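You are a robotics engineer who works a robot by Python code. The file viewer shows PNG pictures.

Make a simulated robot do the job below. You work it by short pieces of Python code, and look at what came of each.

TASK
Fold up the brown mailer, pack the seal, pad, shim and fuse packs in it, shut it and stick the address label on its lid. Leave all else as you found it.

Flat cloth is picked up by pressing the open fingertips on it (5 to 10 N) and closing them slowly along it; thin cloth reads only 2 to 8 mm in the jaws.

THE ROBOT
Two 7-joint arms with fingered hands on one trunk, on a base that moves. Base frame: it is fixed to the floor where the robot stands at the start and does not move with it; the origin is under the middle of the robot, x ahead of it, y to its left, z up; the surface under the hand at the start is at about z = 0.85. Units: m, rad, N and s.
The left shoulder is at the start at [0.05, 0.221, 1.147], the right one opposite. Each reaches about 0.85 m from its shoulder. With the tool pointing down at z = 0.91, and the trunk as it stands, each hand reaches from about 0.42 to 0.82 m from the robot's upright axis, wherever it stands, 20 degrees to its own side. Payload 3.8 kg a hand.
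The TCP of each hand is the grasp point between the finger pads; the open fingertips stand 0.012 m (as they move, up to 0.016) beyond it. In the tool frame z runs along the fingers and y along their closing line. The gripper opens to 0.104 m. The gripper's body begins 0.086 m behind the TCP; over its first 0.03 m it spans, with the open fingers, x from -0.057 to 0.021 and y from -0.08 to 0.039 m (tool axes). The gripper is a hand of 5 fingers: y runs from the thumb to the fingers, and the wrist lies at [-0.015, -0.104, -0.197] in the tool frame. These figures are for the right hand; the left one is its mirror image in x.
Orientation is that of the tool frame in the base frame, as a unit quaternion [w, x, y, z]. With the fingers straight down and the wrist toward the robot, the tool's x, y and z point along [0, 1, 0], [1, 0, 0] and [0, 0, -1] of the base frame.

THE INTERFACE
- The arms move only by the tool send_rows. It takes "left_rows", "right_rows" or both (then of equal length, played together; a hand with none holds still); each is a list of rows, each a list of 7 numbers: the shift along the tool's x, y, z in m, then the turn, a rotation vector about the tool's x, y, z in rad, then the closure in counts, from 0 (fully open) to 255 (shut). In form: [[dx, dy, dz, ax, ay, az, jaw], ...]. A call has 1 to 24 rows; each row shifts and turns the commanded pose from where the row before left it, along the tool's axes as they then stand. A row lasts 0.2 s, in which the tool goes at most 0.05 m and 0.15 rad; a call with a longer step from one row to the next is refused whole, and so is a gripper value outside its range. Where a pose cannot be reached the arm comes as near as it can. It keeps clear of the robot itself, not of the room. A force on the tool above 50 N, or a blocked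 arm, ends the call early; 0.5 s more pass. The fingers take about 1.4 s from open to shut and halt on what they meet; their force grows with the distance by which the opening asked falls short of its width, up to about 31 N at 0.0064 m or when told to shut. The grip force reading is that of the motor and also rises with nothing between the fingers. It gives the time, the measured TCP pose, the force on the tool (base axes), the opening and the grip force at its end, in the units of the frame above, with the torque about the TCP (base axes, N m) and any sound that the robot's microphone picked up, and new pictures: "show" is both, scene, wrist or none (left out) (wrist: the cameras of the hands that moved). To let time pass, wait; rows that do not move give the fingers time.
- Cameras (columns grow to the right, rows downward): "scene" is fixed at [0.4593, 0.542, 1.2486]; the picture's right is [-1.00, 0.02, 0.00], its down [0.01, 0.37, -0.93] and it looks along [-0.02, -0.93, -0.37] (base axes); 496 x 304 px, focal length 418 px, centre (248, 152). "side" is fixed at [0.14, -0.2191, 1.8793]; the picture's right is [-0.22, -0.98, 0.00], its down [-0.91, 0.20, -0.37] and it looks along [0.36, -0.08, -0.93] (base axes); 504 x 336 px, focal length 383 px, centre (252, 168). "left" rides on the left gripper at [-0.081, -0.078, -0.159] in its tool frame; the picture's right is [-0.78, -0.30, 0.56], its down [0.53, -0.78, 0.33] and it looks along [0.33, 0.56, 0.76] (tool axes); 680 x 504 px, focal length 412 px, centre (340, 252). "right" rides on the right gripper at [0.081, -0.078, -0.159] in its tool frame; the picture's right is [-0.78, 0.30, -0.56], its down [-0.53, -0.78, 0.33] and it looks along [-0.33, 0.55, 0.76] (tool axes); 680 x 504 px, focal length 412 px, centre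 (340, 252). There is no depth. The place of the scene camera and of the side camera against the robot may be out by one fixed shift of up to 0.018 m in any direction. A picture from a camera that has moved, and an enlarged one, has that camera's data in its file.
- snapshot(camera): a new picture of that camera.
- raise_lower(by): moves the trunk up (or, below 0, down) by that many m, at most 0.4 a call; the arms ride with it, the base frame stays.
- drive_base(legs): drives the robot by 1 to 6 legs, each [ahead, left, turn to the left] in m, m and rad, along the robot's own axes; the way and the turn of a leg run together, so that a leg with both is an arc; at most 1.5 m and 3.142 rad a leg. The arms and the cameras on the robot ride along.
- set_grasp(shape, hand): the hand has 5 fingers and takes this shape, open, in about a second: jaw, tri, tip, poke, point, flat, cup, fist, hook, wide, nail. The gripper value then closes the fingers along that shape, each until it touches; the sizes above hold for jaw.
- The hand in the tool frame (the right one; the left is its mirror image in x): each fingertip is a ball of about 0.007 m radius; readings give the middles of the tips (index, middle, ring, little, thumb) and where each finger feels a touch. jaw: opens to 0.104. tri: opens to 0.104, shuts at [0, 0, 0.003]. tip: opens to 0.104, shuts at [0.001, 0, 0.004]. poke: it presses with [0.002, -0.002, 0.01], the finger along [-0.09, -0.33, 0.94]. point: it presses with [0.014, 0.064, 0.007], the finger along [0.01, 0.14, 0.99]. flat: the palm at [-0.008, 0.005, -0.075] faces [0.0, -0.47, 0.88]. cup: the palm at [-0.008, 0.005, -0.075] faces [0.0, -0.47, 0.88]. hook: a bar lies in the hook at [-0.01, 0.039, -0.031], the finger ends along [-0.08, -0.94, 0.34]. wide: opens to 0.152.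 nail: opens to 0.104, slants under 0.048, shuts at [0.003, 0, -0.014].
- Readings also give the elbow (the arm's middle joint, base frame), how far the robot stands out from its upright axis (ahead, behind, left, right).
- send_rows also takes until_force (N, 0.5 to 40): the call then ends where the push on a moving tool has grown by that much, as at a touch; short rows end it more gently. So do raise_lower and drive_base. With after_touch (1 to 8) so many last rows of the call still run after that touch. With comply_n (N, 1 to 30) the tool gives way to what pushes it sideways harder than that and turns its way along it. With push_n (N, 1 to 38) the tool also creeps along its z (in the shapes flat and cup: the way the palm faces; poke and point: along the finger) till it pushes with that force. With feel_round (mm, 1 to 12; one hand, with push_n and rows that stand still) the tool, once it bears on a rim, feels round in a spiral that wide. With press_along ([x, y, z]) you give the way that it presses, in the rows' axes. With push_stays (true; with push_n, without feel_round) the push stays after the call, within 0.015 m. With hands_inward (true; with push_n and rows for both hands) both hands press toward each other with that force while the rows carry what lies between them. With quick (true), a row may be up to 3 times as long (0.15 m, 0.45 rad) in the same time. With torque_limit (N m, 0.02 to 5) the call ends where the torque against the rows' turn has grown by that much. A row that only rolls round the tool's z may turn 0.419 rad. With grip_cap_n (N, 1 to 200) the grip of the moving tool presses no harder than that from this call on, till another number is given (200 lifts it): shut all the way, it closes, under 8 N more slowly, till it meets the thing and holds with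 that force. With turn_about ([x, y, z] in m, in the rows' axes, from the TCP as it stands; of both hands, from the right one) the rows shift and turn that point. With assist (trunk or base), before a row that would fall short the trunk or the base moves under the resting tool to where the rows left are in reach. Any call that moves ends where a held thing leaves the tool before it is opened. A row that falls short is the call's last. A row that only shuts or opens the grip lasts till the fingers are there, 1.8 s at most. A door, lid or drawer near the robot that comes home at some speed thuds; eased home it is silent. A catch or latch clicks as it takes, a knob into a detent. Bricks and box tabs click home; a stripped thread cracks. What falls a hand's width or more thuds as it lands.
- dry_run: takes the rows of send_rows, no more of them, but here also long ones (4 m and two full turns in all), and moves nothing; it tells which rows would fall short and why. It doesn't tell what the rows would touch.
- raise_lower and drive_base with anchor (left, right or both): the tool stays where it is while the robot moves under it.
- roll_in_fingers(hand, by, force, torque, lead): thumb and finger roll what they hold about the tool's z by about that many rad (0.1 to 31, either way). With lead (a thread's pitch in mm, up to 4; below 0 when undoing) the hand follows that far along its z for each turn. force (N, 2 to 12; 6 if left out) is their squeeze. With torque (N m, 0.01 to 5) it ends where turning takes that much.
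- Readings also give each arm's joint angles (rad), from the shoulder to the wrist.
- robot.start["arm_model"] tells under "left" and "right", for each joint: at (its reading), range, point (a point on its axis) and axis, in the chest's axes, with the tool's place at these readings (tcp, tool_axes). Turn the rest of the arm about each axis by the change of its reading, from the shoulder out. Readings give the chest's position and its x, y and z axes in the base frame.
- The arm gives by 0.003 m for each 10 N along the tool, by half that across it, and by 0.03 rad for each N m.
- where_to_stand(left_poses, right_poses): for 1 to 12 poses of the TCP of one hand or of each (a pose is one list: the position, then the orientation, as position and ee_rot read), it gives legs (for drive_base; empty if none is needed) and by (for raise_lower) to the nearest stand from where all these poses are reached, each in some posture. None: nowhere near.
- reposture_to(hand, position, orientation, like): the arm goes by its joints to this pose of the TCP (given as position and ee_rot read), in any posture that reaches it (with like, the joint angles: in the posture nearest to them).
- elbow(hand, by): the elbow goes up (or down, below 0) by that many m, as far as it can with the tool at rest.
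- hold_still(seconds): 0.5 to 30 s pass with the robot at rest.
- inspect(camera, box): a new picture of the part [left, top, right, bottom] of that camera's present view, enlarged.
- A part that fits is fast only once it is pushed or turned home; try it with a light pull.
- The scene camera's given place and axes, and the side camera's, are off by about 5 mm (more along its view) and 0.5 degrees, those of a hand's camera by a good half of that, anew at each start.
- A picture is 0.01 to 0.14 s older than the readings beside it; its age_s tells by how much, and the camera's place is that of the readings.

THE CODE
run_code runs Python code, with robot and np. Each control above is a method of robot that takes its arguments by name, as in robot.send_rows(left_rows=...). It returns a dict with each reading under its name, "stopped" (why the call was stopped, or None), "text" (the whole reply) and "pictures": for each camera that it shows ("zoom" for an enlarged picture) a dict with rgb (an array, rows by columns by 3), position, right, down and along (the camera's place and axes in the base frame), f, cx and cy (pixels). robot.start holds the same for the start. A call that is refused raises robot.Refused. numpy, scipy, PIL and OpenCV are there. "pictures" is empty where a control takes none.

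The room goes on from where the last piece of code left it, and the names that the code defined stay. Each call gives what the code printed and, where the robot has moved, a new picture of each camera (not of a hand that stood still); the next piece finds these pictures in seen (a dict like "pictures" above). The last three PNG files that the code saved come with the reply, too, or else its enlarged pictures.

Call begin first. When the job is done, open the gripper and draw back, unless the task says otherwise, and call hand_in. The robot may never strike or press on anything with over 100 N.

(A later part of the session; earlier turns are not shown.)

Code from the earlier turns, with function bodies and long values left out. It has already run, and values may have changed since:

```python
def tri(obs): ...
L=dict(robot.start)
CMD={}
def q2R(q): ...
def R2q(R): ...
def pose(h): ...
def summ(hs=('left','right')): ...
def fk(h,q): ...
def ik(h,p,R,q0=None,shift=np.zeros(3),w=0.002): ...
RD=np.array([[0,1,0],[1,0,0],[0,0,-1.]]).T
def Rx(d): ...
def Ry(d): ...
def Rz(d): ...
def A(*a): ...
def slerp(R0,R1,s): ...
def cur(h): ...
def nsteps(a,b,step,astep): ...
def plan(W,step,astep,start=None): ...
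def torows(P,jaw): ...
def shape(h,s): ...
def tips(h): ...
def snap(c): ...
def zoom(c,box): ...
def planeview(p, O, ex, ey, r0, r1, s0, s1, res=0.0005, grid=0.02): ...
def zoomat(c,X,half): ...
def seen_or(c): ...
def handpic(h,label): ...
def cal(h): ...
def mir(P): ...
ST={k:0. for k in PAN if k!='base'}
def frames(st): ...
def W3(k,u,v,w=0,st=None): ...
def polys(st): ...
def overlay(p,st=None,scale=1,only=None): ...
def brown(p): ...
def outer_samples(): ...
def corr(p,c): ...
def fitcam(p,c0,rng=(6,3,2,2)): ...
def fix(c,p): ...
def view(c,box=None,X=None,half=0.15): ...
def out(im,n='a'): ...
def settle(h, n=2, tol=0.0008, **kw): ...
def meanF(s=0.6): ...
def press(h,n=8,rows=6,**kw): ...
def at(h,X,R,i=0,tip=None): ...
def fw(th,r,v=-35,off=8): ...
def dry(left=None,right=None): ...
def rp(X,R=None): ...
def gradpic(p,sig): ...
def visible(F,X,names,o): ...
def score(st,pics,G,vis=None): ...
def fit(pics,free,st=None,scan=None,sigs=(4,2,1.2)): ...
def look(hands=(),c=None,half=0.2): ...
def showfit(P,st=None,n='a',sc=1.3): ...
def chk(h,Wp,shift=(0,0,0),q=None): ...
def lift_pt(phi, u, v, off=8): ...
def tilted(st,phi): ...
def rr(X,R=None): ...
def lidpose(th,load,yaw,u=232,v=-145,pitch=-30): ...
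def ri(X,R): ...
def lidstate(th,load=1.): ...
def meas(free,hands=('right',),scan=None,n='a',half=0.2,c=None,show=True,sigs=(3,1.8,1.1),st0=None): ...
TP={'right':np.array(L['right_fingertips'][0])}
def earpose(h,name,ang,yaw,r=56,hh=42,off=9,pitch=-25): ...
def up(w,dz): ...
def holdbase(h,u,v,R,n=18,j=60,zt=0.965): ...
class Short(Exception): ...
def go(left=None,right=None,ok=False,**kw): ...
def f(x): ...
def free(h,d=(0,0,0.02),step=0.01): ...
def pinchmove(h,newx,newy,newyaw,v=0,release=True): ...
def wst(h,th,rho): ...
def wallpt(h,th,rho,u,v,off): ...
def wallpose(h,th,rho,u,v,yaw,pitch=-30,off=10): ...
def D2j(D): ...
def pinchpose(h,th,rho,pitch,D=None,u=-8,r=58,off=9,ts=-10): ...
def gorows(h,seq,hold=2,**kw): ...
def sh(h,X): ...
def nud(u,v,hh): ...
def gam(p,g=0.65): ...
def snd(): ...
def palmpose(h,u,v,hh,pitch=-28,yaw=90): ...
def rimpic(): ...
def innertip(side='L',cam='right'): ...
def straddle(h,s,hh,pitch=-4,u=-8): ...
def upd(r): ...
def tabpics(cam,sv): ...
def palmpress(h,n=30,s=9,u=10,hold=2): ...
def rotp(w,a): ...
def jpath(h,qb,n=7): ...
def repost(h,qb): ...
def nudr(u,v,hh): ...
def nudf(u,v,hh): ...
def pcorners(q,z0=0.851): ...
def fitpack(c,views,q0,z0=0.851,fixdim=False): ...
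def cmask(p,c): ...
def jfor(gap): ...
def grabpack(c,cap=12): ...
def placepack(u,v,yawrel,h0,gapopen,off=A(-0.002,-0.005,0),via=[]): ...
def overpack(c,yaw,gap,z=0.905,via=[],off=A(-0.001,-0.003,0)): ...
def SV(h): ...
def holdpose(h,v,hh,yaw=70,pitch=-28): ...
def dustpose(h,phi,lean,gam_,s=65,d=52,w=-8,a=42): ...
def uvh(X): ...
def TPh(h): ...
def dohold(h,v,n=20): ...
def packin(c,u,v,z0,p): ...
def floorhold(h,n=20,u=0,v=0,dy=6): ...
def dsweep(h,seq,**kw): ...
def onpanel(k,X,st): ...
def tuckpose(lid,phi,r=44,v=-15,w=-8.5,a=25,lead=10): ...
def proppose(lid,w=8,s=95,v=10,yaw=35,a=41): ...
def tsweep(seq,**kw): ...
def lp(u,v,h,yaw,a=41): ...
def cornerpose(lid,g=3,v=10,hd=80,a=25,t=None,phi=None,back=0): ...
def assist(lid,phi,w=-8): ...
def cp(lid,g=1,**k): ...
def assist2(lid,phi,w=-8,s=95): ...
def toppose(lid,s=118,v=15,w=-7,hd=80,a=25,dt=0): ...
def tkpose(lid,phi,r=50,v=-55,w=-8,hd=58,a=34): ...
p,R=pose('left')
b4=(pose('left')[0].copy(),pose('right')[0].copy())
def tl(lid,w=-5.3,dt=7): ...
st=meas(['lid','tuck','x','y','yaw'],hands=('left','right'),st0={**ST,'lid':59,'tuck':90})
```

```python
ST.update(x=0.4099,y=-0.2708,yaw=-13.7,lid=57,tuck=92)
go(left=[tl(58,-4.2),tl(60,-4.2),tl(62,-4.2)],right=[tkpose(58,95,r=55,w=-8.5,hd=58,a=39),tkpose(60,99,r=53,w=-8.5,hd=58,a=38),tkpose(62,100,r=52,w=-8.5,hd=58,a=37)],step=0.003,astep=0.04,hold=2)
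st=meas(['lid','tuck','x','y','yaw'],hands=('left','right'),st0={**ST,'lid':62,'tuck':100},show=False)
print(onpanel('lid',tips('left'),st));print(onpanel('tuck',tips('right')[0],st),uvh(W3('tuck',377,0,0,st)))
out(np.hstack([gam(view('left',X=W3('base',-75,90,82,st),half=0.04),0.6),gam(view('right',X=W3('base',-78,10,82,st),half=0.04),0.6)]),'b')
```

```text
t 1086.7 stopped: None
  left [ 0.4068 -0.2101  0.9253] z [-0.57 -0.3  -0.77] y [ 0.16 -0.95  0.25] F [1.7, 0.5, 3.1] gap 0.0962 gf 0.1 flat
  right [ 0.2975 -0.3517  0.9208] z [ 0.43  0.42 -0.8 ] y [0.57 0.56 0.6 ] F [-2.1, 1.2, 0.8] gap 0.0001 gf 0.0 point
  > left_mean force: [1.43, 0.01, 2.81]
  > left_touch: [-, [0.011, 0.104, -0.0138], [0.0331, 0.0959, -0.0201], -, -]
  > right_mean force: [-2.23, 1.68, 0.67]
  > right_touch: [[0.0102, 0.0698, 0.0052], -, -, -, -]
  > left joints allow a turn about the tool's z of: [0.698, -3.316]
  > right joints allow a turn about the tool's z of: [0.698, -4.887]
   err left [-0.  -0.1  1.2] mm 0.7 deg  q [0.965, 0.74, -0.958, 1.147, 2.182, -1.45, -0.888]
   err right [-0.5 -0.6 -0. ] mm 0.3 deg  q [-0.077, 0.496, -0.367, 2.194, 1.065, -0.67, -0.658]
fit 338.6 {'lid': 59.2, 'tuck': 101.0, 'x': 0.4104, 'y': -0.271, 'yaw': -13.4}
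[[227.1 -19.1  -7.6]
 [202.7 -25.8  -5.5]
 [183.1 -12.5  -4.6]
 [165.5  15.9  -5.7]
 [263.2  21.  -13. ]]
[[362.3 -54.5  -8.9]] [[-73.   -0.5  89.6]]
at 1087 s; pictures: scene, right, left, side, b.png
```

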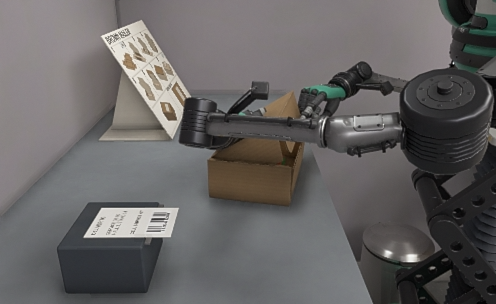

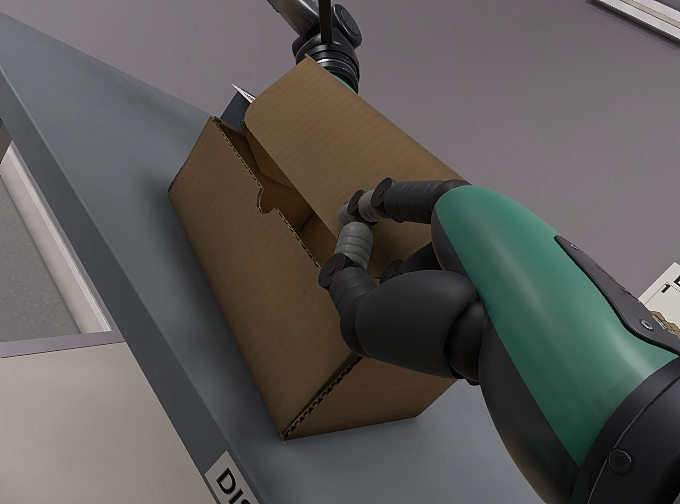

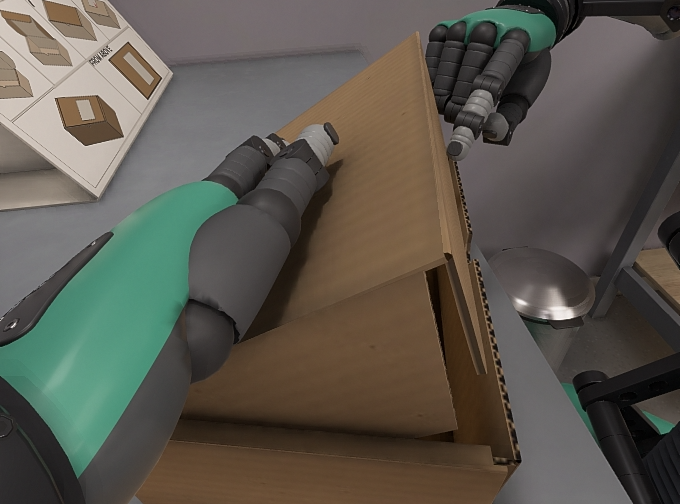

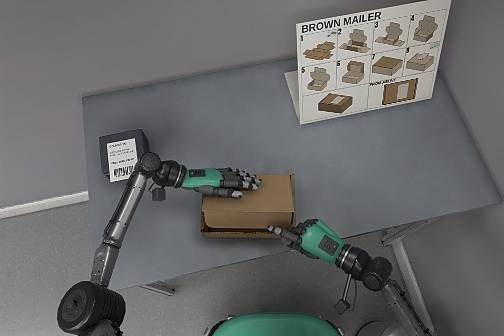

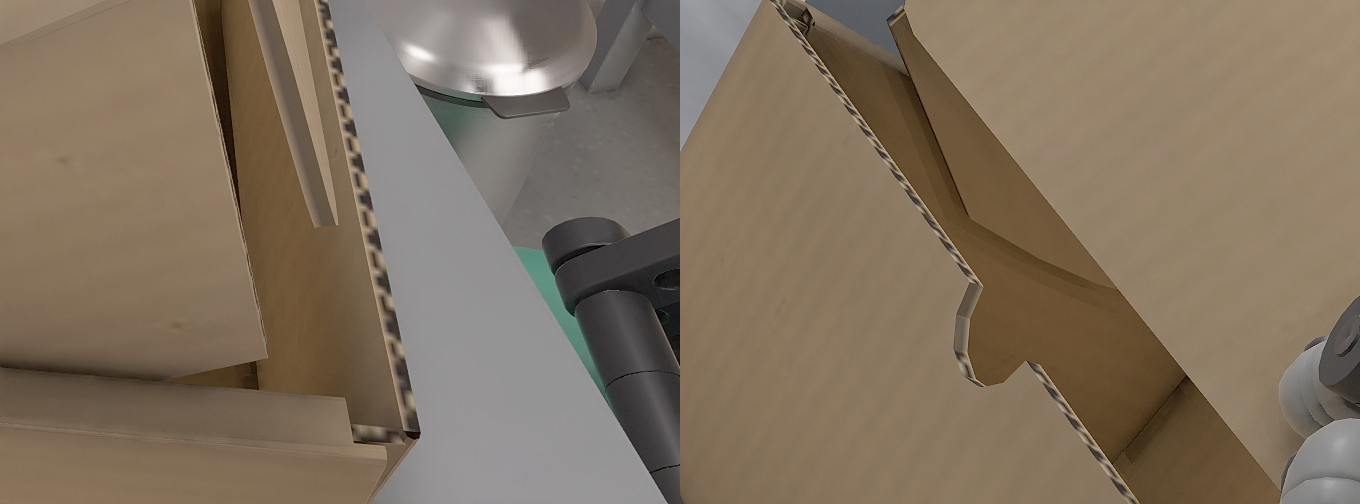

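```python
go(left=[tl(65,-4.0),tl(68,-3.8),tl(71,-3.6)],right=[tkpose(63,100.5,r=52,w=-8.5,hd=58,a=35),tkpose(66,100,r=48,w=-8.5,hd=58,a=33),tkpose(68.5,99.5,r=43,w=-8.5,hd=58,a=31)],step=0.003,astep=0.04,hold=2)
st=meas(['lid','tuck','x','y','yaw'],hands=('left','right'),st0={**ST,'lid':68,'tuck':100},show=False)
print(onpanel('tuck',tips('right')[0],st),uvh(W3('tuck',377,0,0,st)))
out(np.hstack([gam(view('left',X=W3('base',-75,90,82,st),half=0.04),0.6),gam(view('right',X=W3('base',-78,10,82,st),half=0.04),0.6)]),'b')
```

```text
t 1088.8 stopped: None
  left [ 0.4096 -0.2109  0.9112] z [-0.44 -0.34 -0.83] y [ 0.12 -0.94  0.31] F [3.5, -1.1, 4.6] gap 0.0 gf 0.0 flat
  right [ 0.296  -0.3546  0.9178] z [ 0.37  0.36 -0.86] y [0.62 0.6  0.51] F [-2.8, 0.9, -1.4] gap 0.0001 gf 0.1 point
  > left_mean force: [3.39, -0.69, 5.55]
  > left_touch: [[-0.0108, 0.0955, -0.0195], [0.0111, 0.1031, -0.0148], [0.0328, 0.0964, -0.0195], -, -]
  > right_mean force: [-3.04, 0.13, -0.33]
  > right_touch: [[0.0098, 0.069, 0.0058], -, -, -, -]
  > left joints allow a turn about the tool's z of: [0.873, -3.665]
  > right joints allow a turn about the tool's z of: [0.698, -4.887]
   err left [ 1.  -0.4  2.7] mm 1.0 deg  q [0.915, 0.796, -0.951, 1.239, 2.18, -1.337, -1.019]
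   err right [ 1.1 -1.1  0.4] mm 0.2 deg  q [-0.037, 0.478, -0.375, 2.217, 0.927, -0.801, -0.517]
fit 282.6 {'lid': 66.3, 'tuck': 97.9, 'x': 0.4101, 'y': -0.2715, 'yaw': -13.5}
[[351.9 -54.6  -4.7]] [[-77.3  -1.   71.6]]
at 1089 s; pictures: scene, right, left, side, b.png
```

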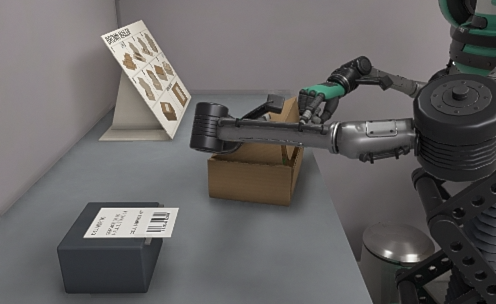

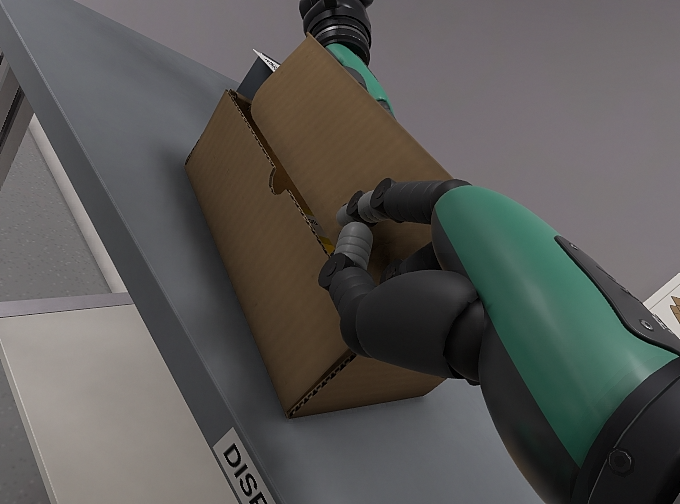

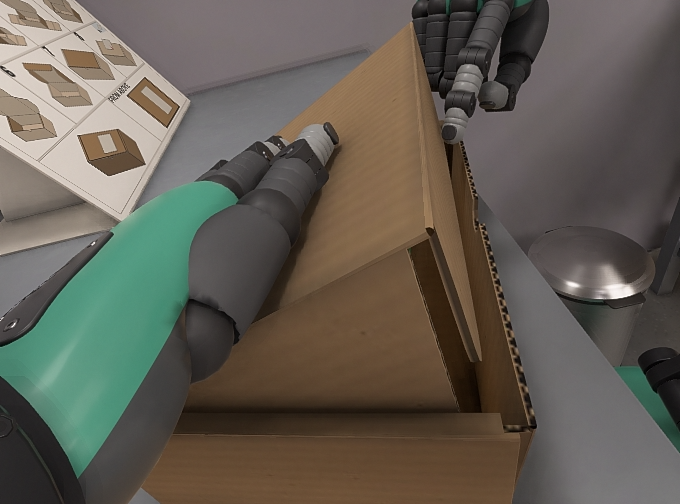

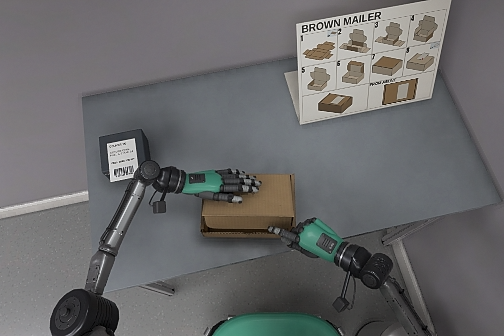

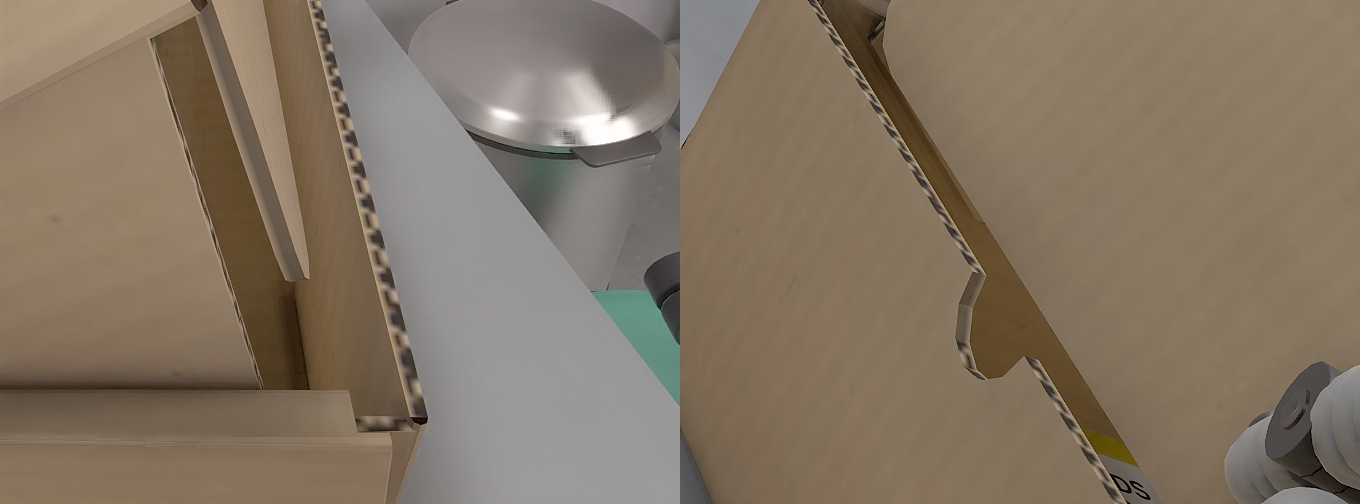

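```python
go(left=[tl(73,-3.6,dt=4),tl(75,-3.6,dt=2)],right=[tkpose(70,97.5,r=41,w=-8.5,hd=58,a=31),tkpose(72,95.5,r=37,w=-8.5,hd=58,a=31)],step=0.002,astep=0.03,hold=2)
st=meas(['lid','tuck'],hands=('left','right'),st0={**ST,'lid':70,'tuck':98},show=True)
print(onpanel('tuck',tips('right')[0],st),uvh(W3('tuck',377,0,0,st)))
out(np.hstack([gam(view('left',X=W3('base',-75,90,82,st),half=0.04),0.6),gam(view('right',X=W3('base',-78,10,82,st),half=0.04),0.6)]),'b')
```

```text
t 1091.1 stopped: None
  left [ 0.4156 -0.212   0.8998] z [-0.32 -0.37 -0.87] y [ 0.07 -0.93  0.36] F [2.1, 0.0, 5.7] gap 0.0961 gf 0.2 flat
  right [ 0.2919 -0.3537  0.9147] z [ 0.37  0.36 -0.86] y [0.61 0.6  0.51] F [-2.9, 1.0, -0.9] gap 0.0962 gf 0.0 point
  > left_mean force: [1.73, 0.61, 5.7]
  > left_touch: [[-0.0123, 0.0921, -0.0194], [0.0114, 0.103, -0.014], [0.0327, 0.0943, -0.0176], -, [-0.0396, 0.0516, -0.0395]]
  > right_mean force: [-2.2, 0.77, -0.4]
  > right_touch: [[0.0107, 0.0679, 0.0062], -, -, -, -]
  > left joints allow a turn about the tool's z of: [1.222, -4.189]
  > right joints allow a turn about the tool's z of: [0.698, -4.887]
   err left [ 1.7 -0.2  3.2] mm 1.1 deg  q [0.853, 0.824, -0.913, 1.307, 2.155, -1.246, -1.141]
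   err right [-0.9 -0.7 -0.2] mm 0.3 deg  q [-0.045, 0.483, -0.379, 2.218, 0.93, -0.792, -0.527]
fit 281.5 {'lid': 72.7, 'tuck': 99.7}
[[339.  -56.2 -12. ]] [[-73.8  -0.   53.8]]
at 1091 s; pictures: scene, right, left, side, a.png, b.png
```

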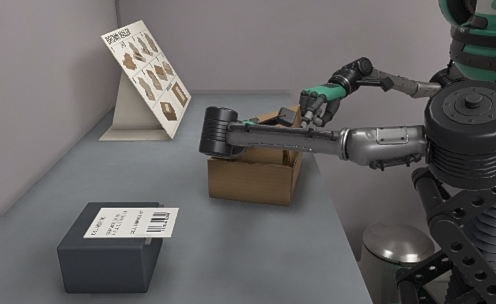

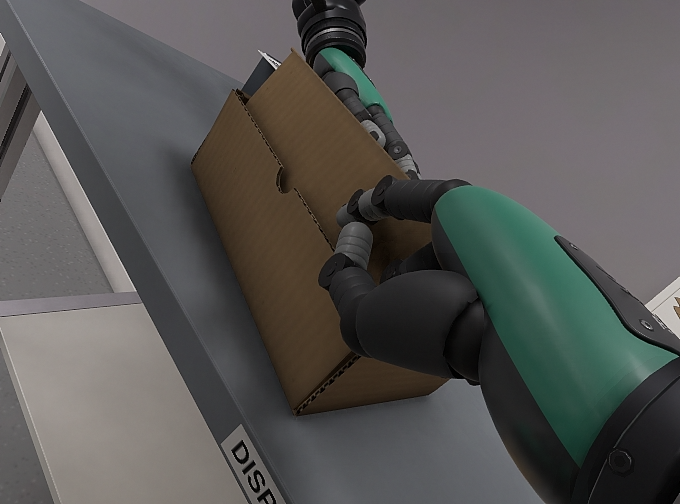

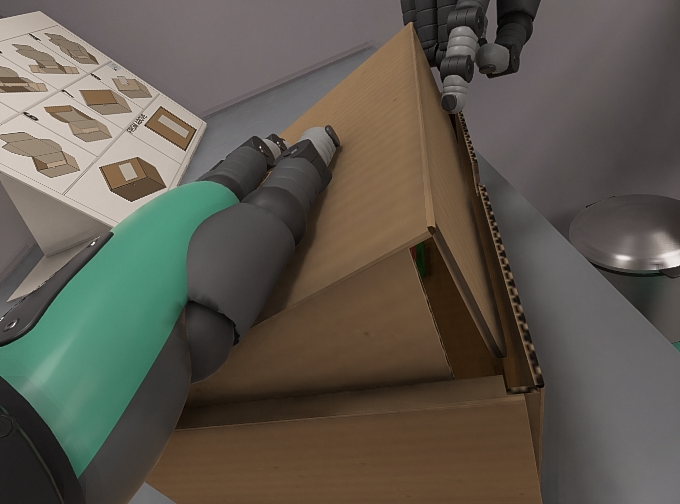

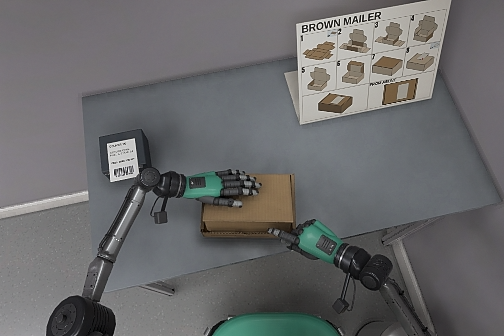

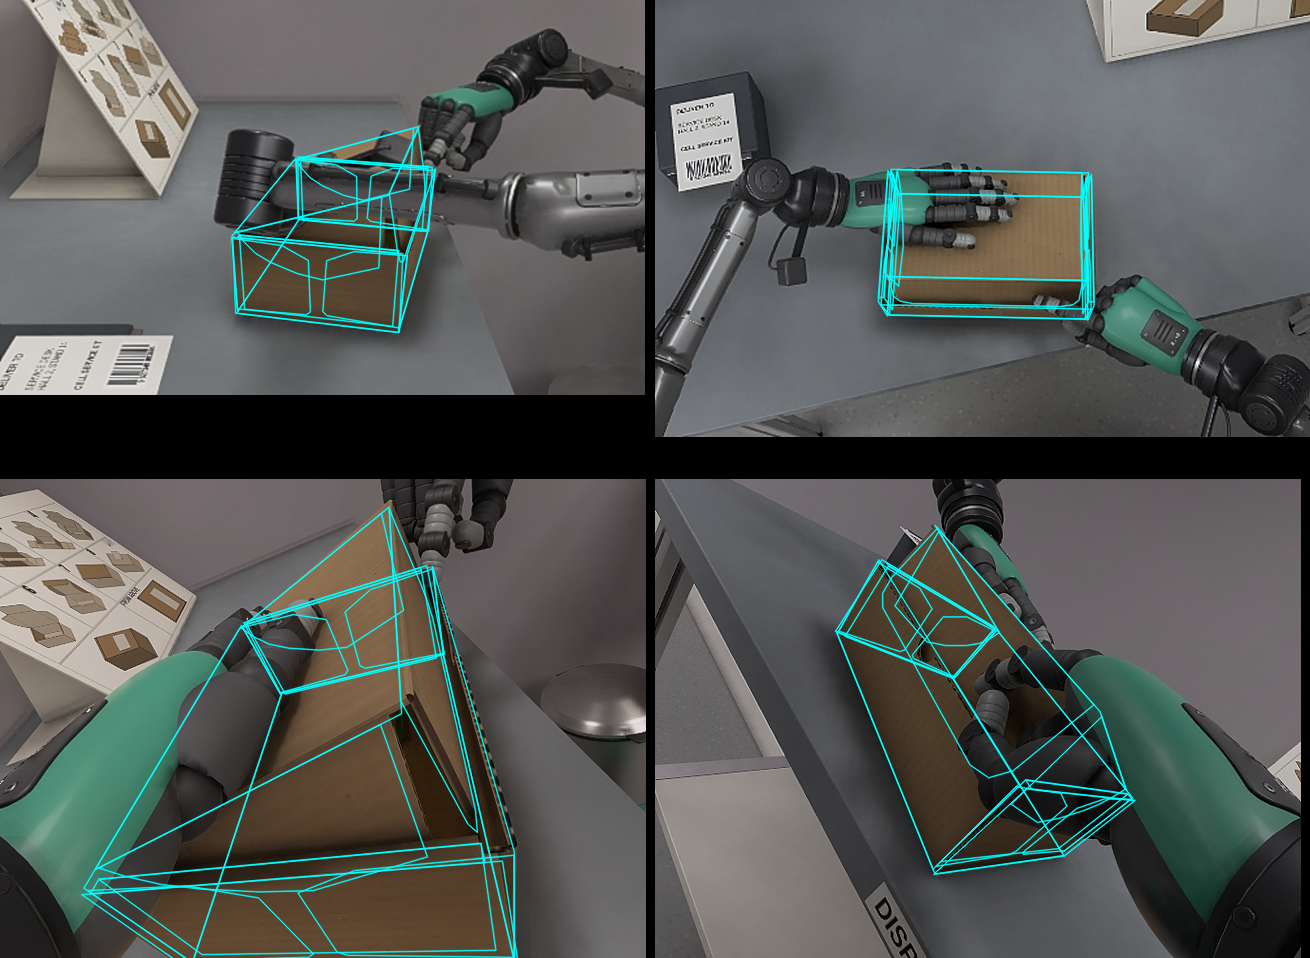

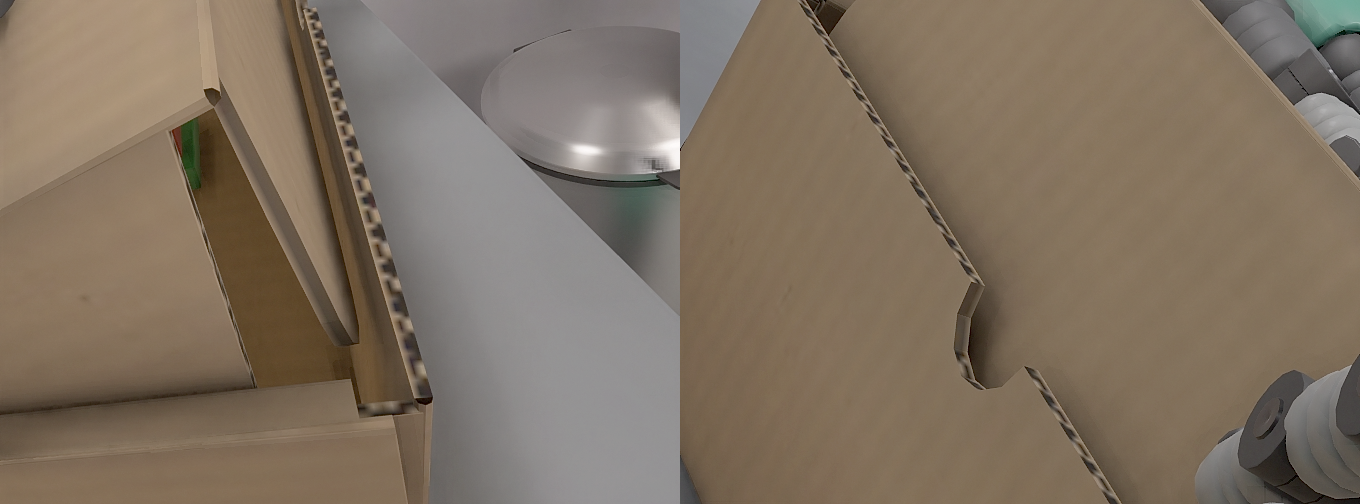

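```python
go(right=[tkpose(72,95,r=35,w=-20,hd=58,a=31),tkpose(72,92,r=25,w=-40,v=-90,hd=62,a=33),tkpose(72,92,r=5,w=-45,v=-160,hd=66,a=35)],step=0.008,hold=1,quiet=True)
def tl2(lid,s,w=-5,dt=1): return toppose(lid,s=s,v=-12,w=w,dt=dt)
go(left=[tl2(78,31,-4.2),tl2(83,38,-4.6),tl2(87,45,-5)],step=0.003,astep=0.03,hold=2)
st=meas(['lid','x','y','yaw'],hands=('left','right'),st0={**ST,'lid':85,'tuck':89,'dustL':94},show=True)
print(uvh(tips('left')))
```

```text
t 1098.1 stopped: None
  left [ 0.407  -0.212   0.8815] z [-0.12 -0.41 -0.91] y [-0.01 -0.91  0.41] F [1.6, -1.4, 3.5] gap 0.0 gf 0.1 flat
  > left_mean force: [1.27, -0.93, 3.3]
  > left_touch: [[-0.0124, 0.0932, -0.0192], [0.0116, 0.1039, -0.0153], [0.0325, 0.0941, -0.0189], -, -]
  > right_mean force: [-0.29, 0.11, 0.24]
  > left joints allow a turn about the tool's z of: [2.094, -0.698]
   err left [-0.1 -1.9  0.4] mm 0.6 deg  q [0.714, 0.906, -0.85, 1.471, 2.135, -1.075, -1.323]
fit 346.5 {'lid': 85.9, 'x': 0.4014, 'y': -0.2708, 'yaw': -14.5}
[[ -9.1 -19.9  91.8]
 [ 16.2 -27.4  90. ]
 [ 36.2 -14.1  88. ]
 [ 54.1  14.7  86.7]
 [-41.8  19.  100. ]]
at 1098 s; pictures: scene, right, left, side, a.png
```

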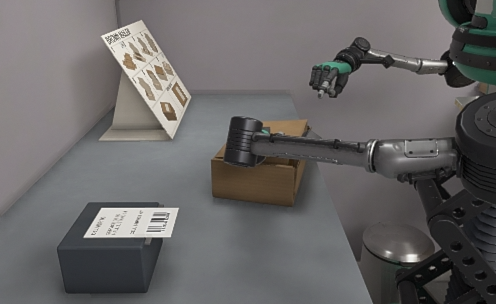

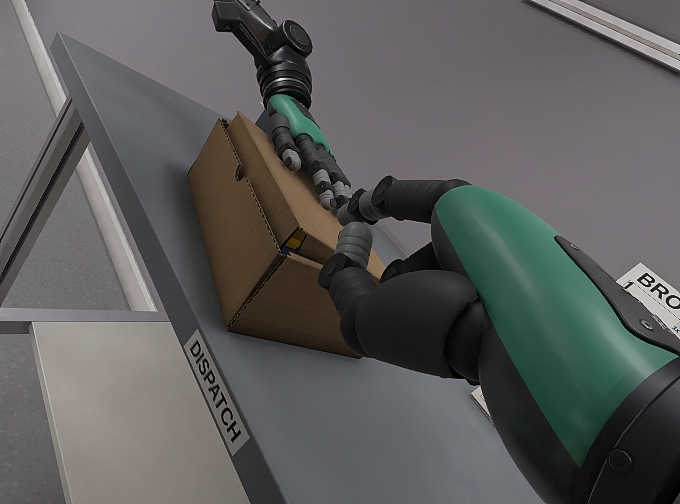

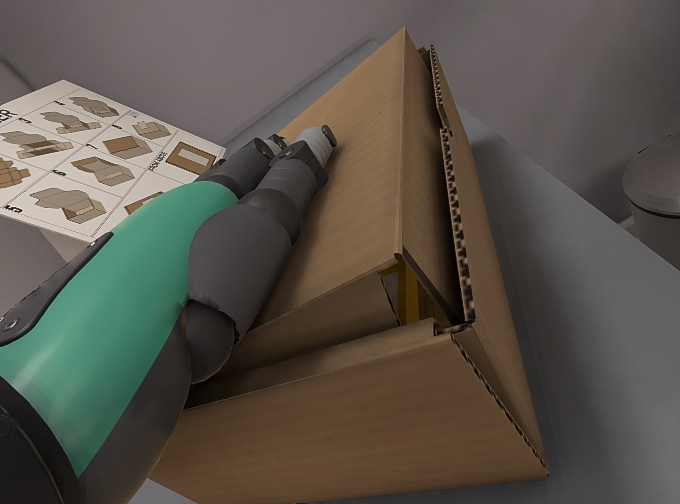

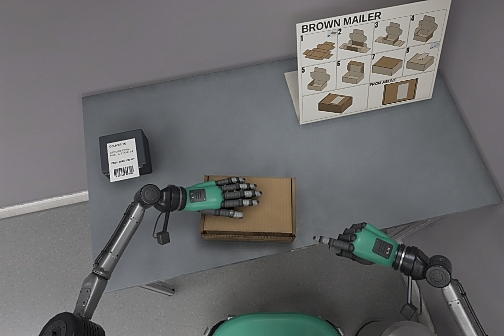

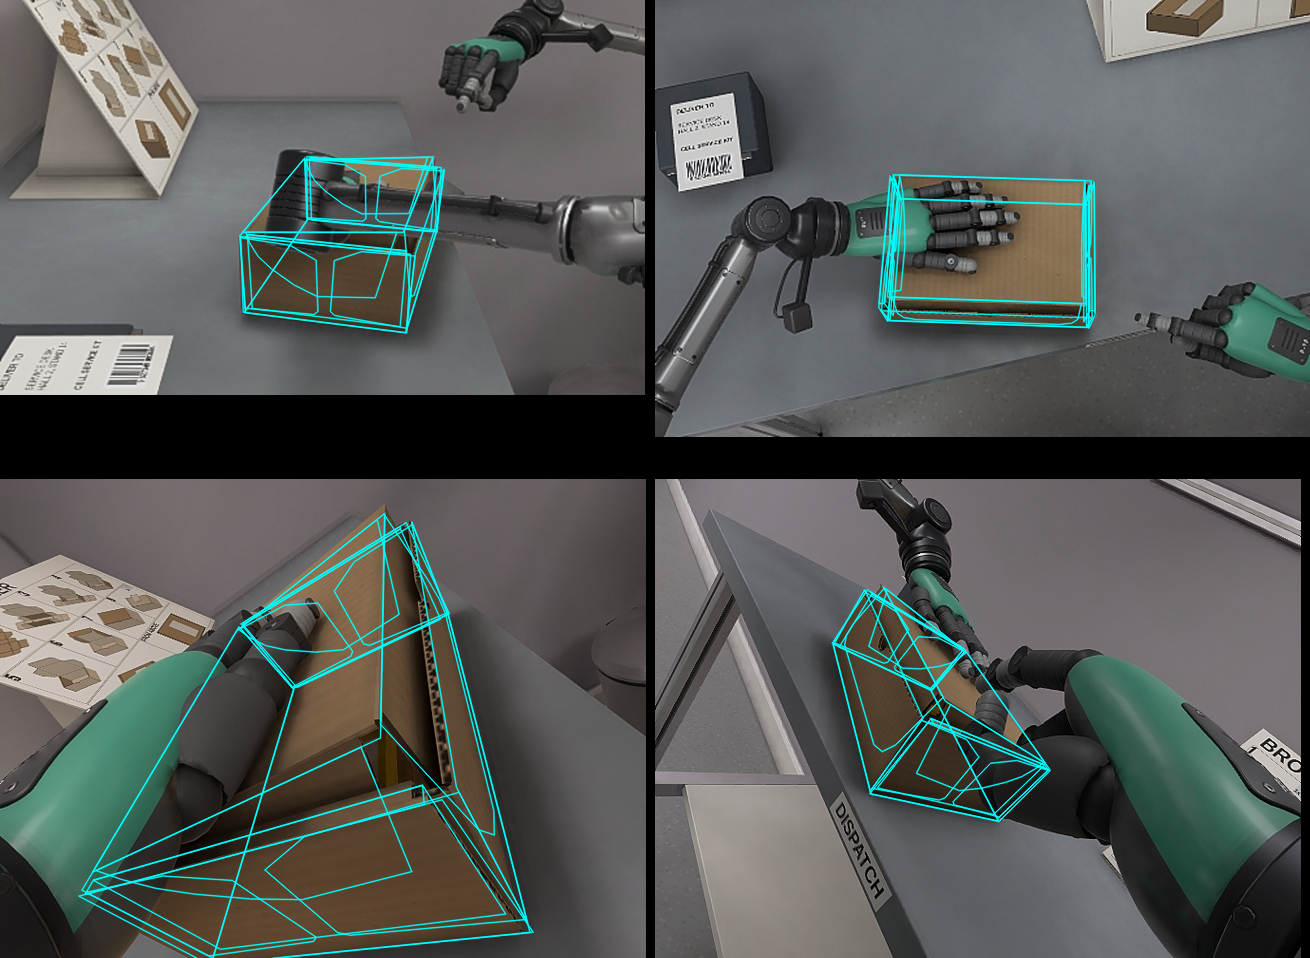

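```python
ST.update(x=0.4014,y=-0.2708,yaw=-14.4,lid=86,tuck=88,dustL=95)
go(left=[tl2(89,38,-5,dt=0),tl2(92,38,-5,dt=-2)],step=0.002,astep=0.02,hold=3)
print(uvh(tips('left')))
out(np.hstack([gam(view('left',X=W3('base',-70,110,78),half=0.03),0.6),gam(view('right',X=W3('base',-70,-110,78),half=0.03),0.6)]),'b')
```

```text
t 1100.6 stopped: None
  left [ 0.4151 -0.2149  0.8725] z [-0.   -0.43 -0.9 ] y [-0.08 -0.9   0.43] F [-0.2, 0.7, 1.9] gap 0.0 gf 0.0 flat
  > left_mean force: [0.47, 0.85, 1.44]
  > left_touch: [-, [0.01, 0.1029, -0.0145], -, -, -]
  > right_mean force: [-0.13, -0.14, -0.09]
  > left joints allow a turn about the tool's z of: [2.094, -0.698]
   err left [ 1.3 -1.1  0.6] mm 0.4 deg  q [0.679, 0.915, -0.848, 1.492, 2.147, -0.998, -1.471]
[[ -0.6 -19.5  84.4]
 [ 22.1 -26.5  84.8]
 [ 44.2 -14.2  85. ]
 [ 61.7  15.6  86.8]
 [-36.8  19.8  85.3]]
at 1101 s; pictures: scene, left, side, b.png
```

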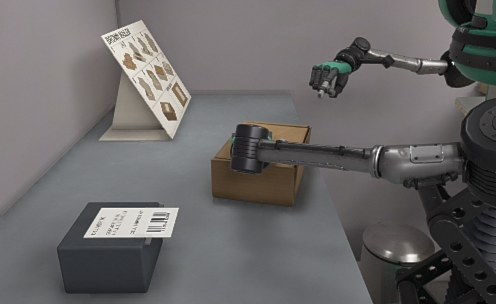

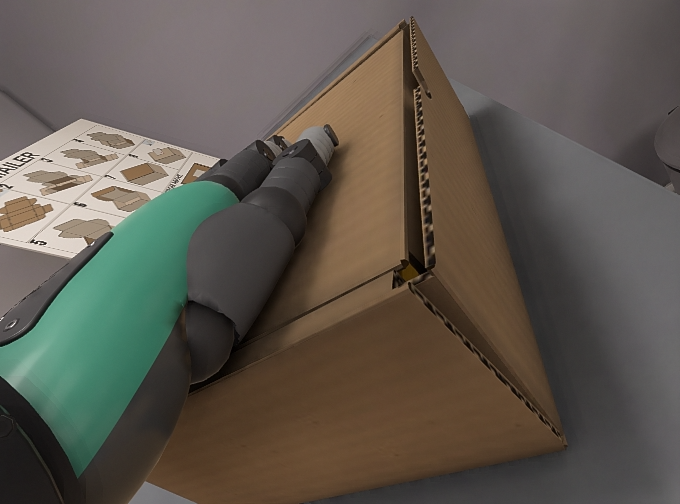

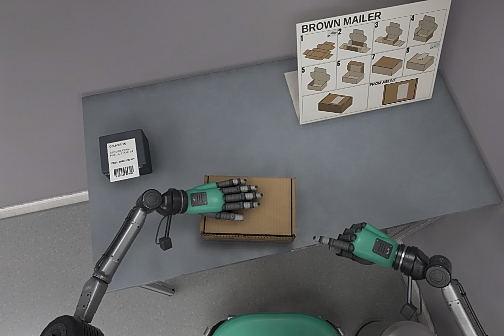

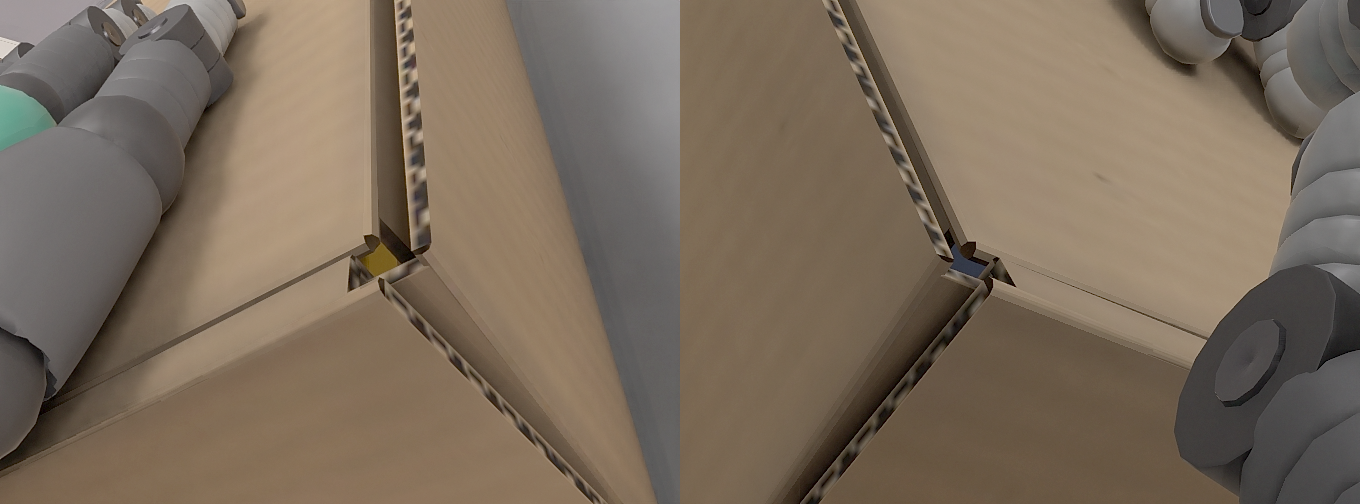

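```python
press('left',10,rows=10);print(uvh(tips('left')))
def fwpose(u,v=-45,h=66,hd=50,a=35): return at('right',W3('base',u,v,h),Rz(ST['yaw']+hd)@RD@Rx(-a),tip=TP['right'])
W=[fwpose(-115,-110,100,hd=62),fwpose(-108,-55,72,hd=52),fwpose(-98)]
dry(right=W+[fwpose(-84)])
go(right=W,step=0.015,hold=1,quiet=True);settle('right')
for u in (-92,-89,-87,-85):
    go(right=fwpose(u),step=0.002,hold=2,quiet=True);print(u,uvh(tips('right')[0]),L['right_mean force'],L['left_mean force'])
    if np.linalg.norm(L['right_mean force'])>4: break
out(np.hstack([gam(view('left',X=W3('base',-70,110,78),half=0.03),0.6),gam(view('right',X=W3('base',-70,-110,78),half=0.03),0.6)]),'b')
```

```text
t 1103.1 stopped: None
  left [ 0.4144 -0.2167  0.8683] z [-0.   -0.45 -0.89] y [-0.08 -0.89  0.45] F [-1.1, -1.7, 10.3] gap 0.096 gf 0.0 flat
  > left_mean force: [-0.01, -0.23, 7.71]
  > left_still pressing with: 10
  > left_touch: [[-0.0126, 0.0943, -0.0202], [0.0112, 0.1039, -0.0155], [0.0329, 0.0957, -0.0201], [0.055, 0.0736, -0.0308], [-0.0161, -0.0133, -0.0752]]
  > right_mean force: [0.15, 0.1, 0.01]
  > left joints allow a turn about the tool's z of: [2.094, -0.698]
[[ -1.9 -19.9  80.9]
 [ 23.5 -27.7  82.1]
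 [ 43.7 -15.1  82. ]
 [ 61.2  14.6  83.4]
 [-37.9  19.2  82.1]]
every row is in reach
-92 [[-91.5 -42.9  67.2]] [-0.31, 0.05, 0.12] [-0.03, -0.56, 9.36]
-89 [[-87.1 -43.5  67.7]] [-2.13, 0.38, -0.01] [-0.32, -1.01, 9.64]
-87 [[-85.6 -44.   68. ]] [-1.97, 1.54, -0.62] [0.32, -1.47, 9.29]
-85 [[-85.3 -44.6  66.8]] [-3.38, 1.66, 0.16] [0.52, -0.75, 9.33]
at 1113 s; pictures: scene, right, left, side, b.png
```

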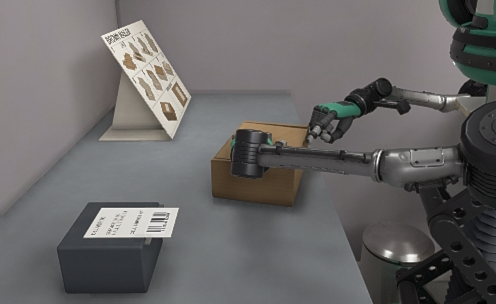

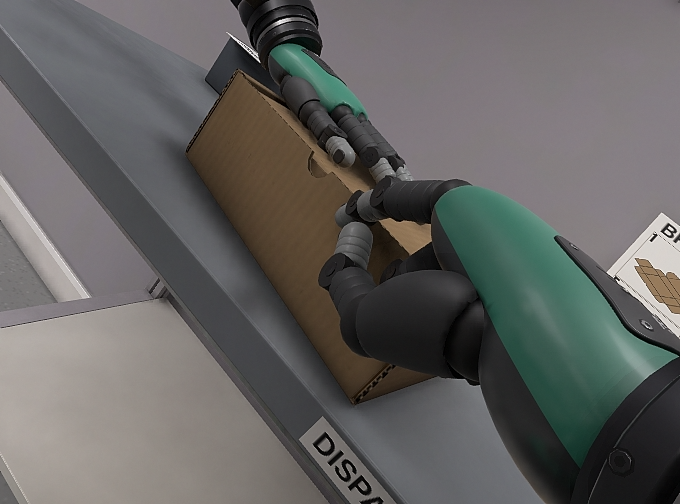

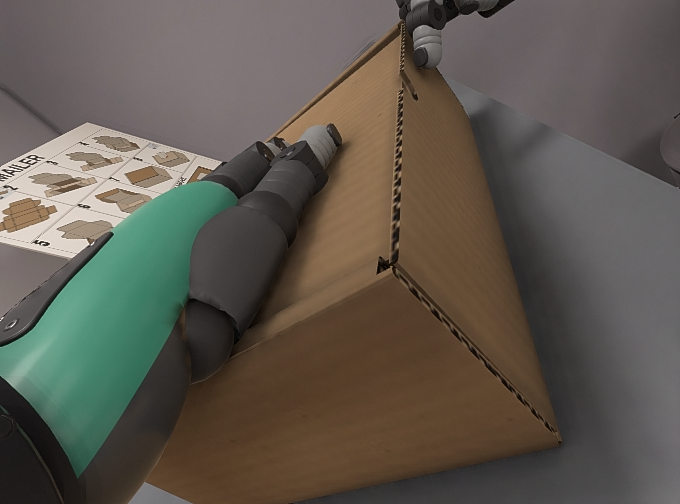

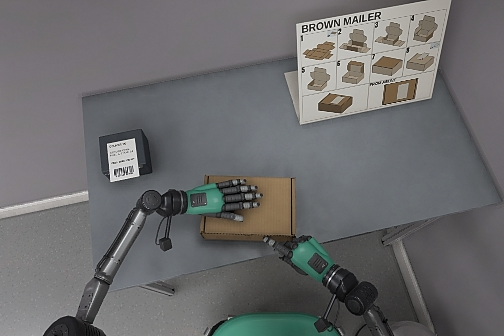

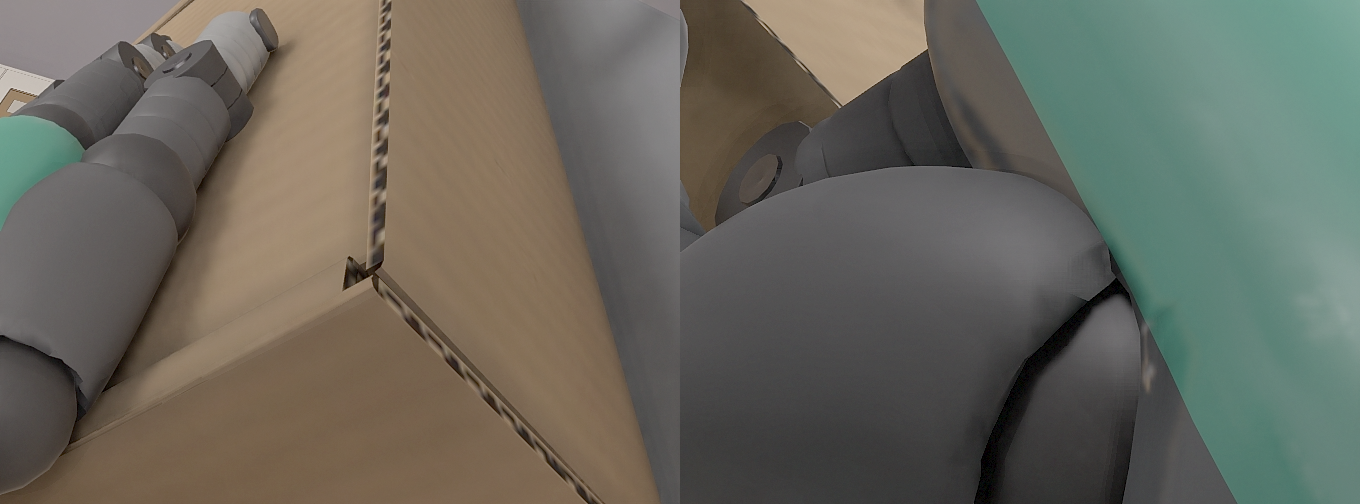

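```python
meanF(30);meanF(10);print(L['right_mean force'],L['left_mean force'])
go(right=[fwpose(-100),fwpose(-115,-110,100,hd=62)],step=0.01,hold=1,quiet=True)
im1=np.hstack([gam(view('left',X=W3('base',-70,110,78),half=0.03),0.6),gam(view('right',X=W3('base',-70,-110,78),half=0.03),0.6)])
free('left',(0,0,0.02),step=0.003);free('left',(-0.02,0.04,0.04),step=0.02)
meanF(3)
im2=np.hstack([gam(view('left',X=W3('base',-70,110,78),half=0.03),0.6),gam(view('right',X=W3('base',-70,-110,78),half=0.03),0.6)])
out(np.vstack([im1,im2]),'b')
st=meas(['lid','x','y','yaw','front'],hands=('left','right'),st0={**ST,'lid':91,'tuck':89,'front':89},show=True)
```

```text
[-1.83, 0.46, 0.06] [0.23, -0.22, 10.31]
fit 341.5 {'lid': 91.5, 'x': 0.4037, 'y': -0.2692, 'yaw': -14.4, 'front': 90.3}
at 1163 s; pictures: scene, right, left, side, b.png, a.png
```

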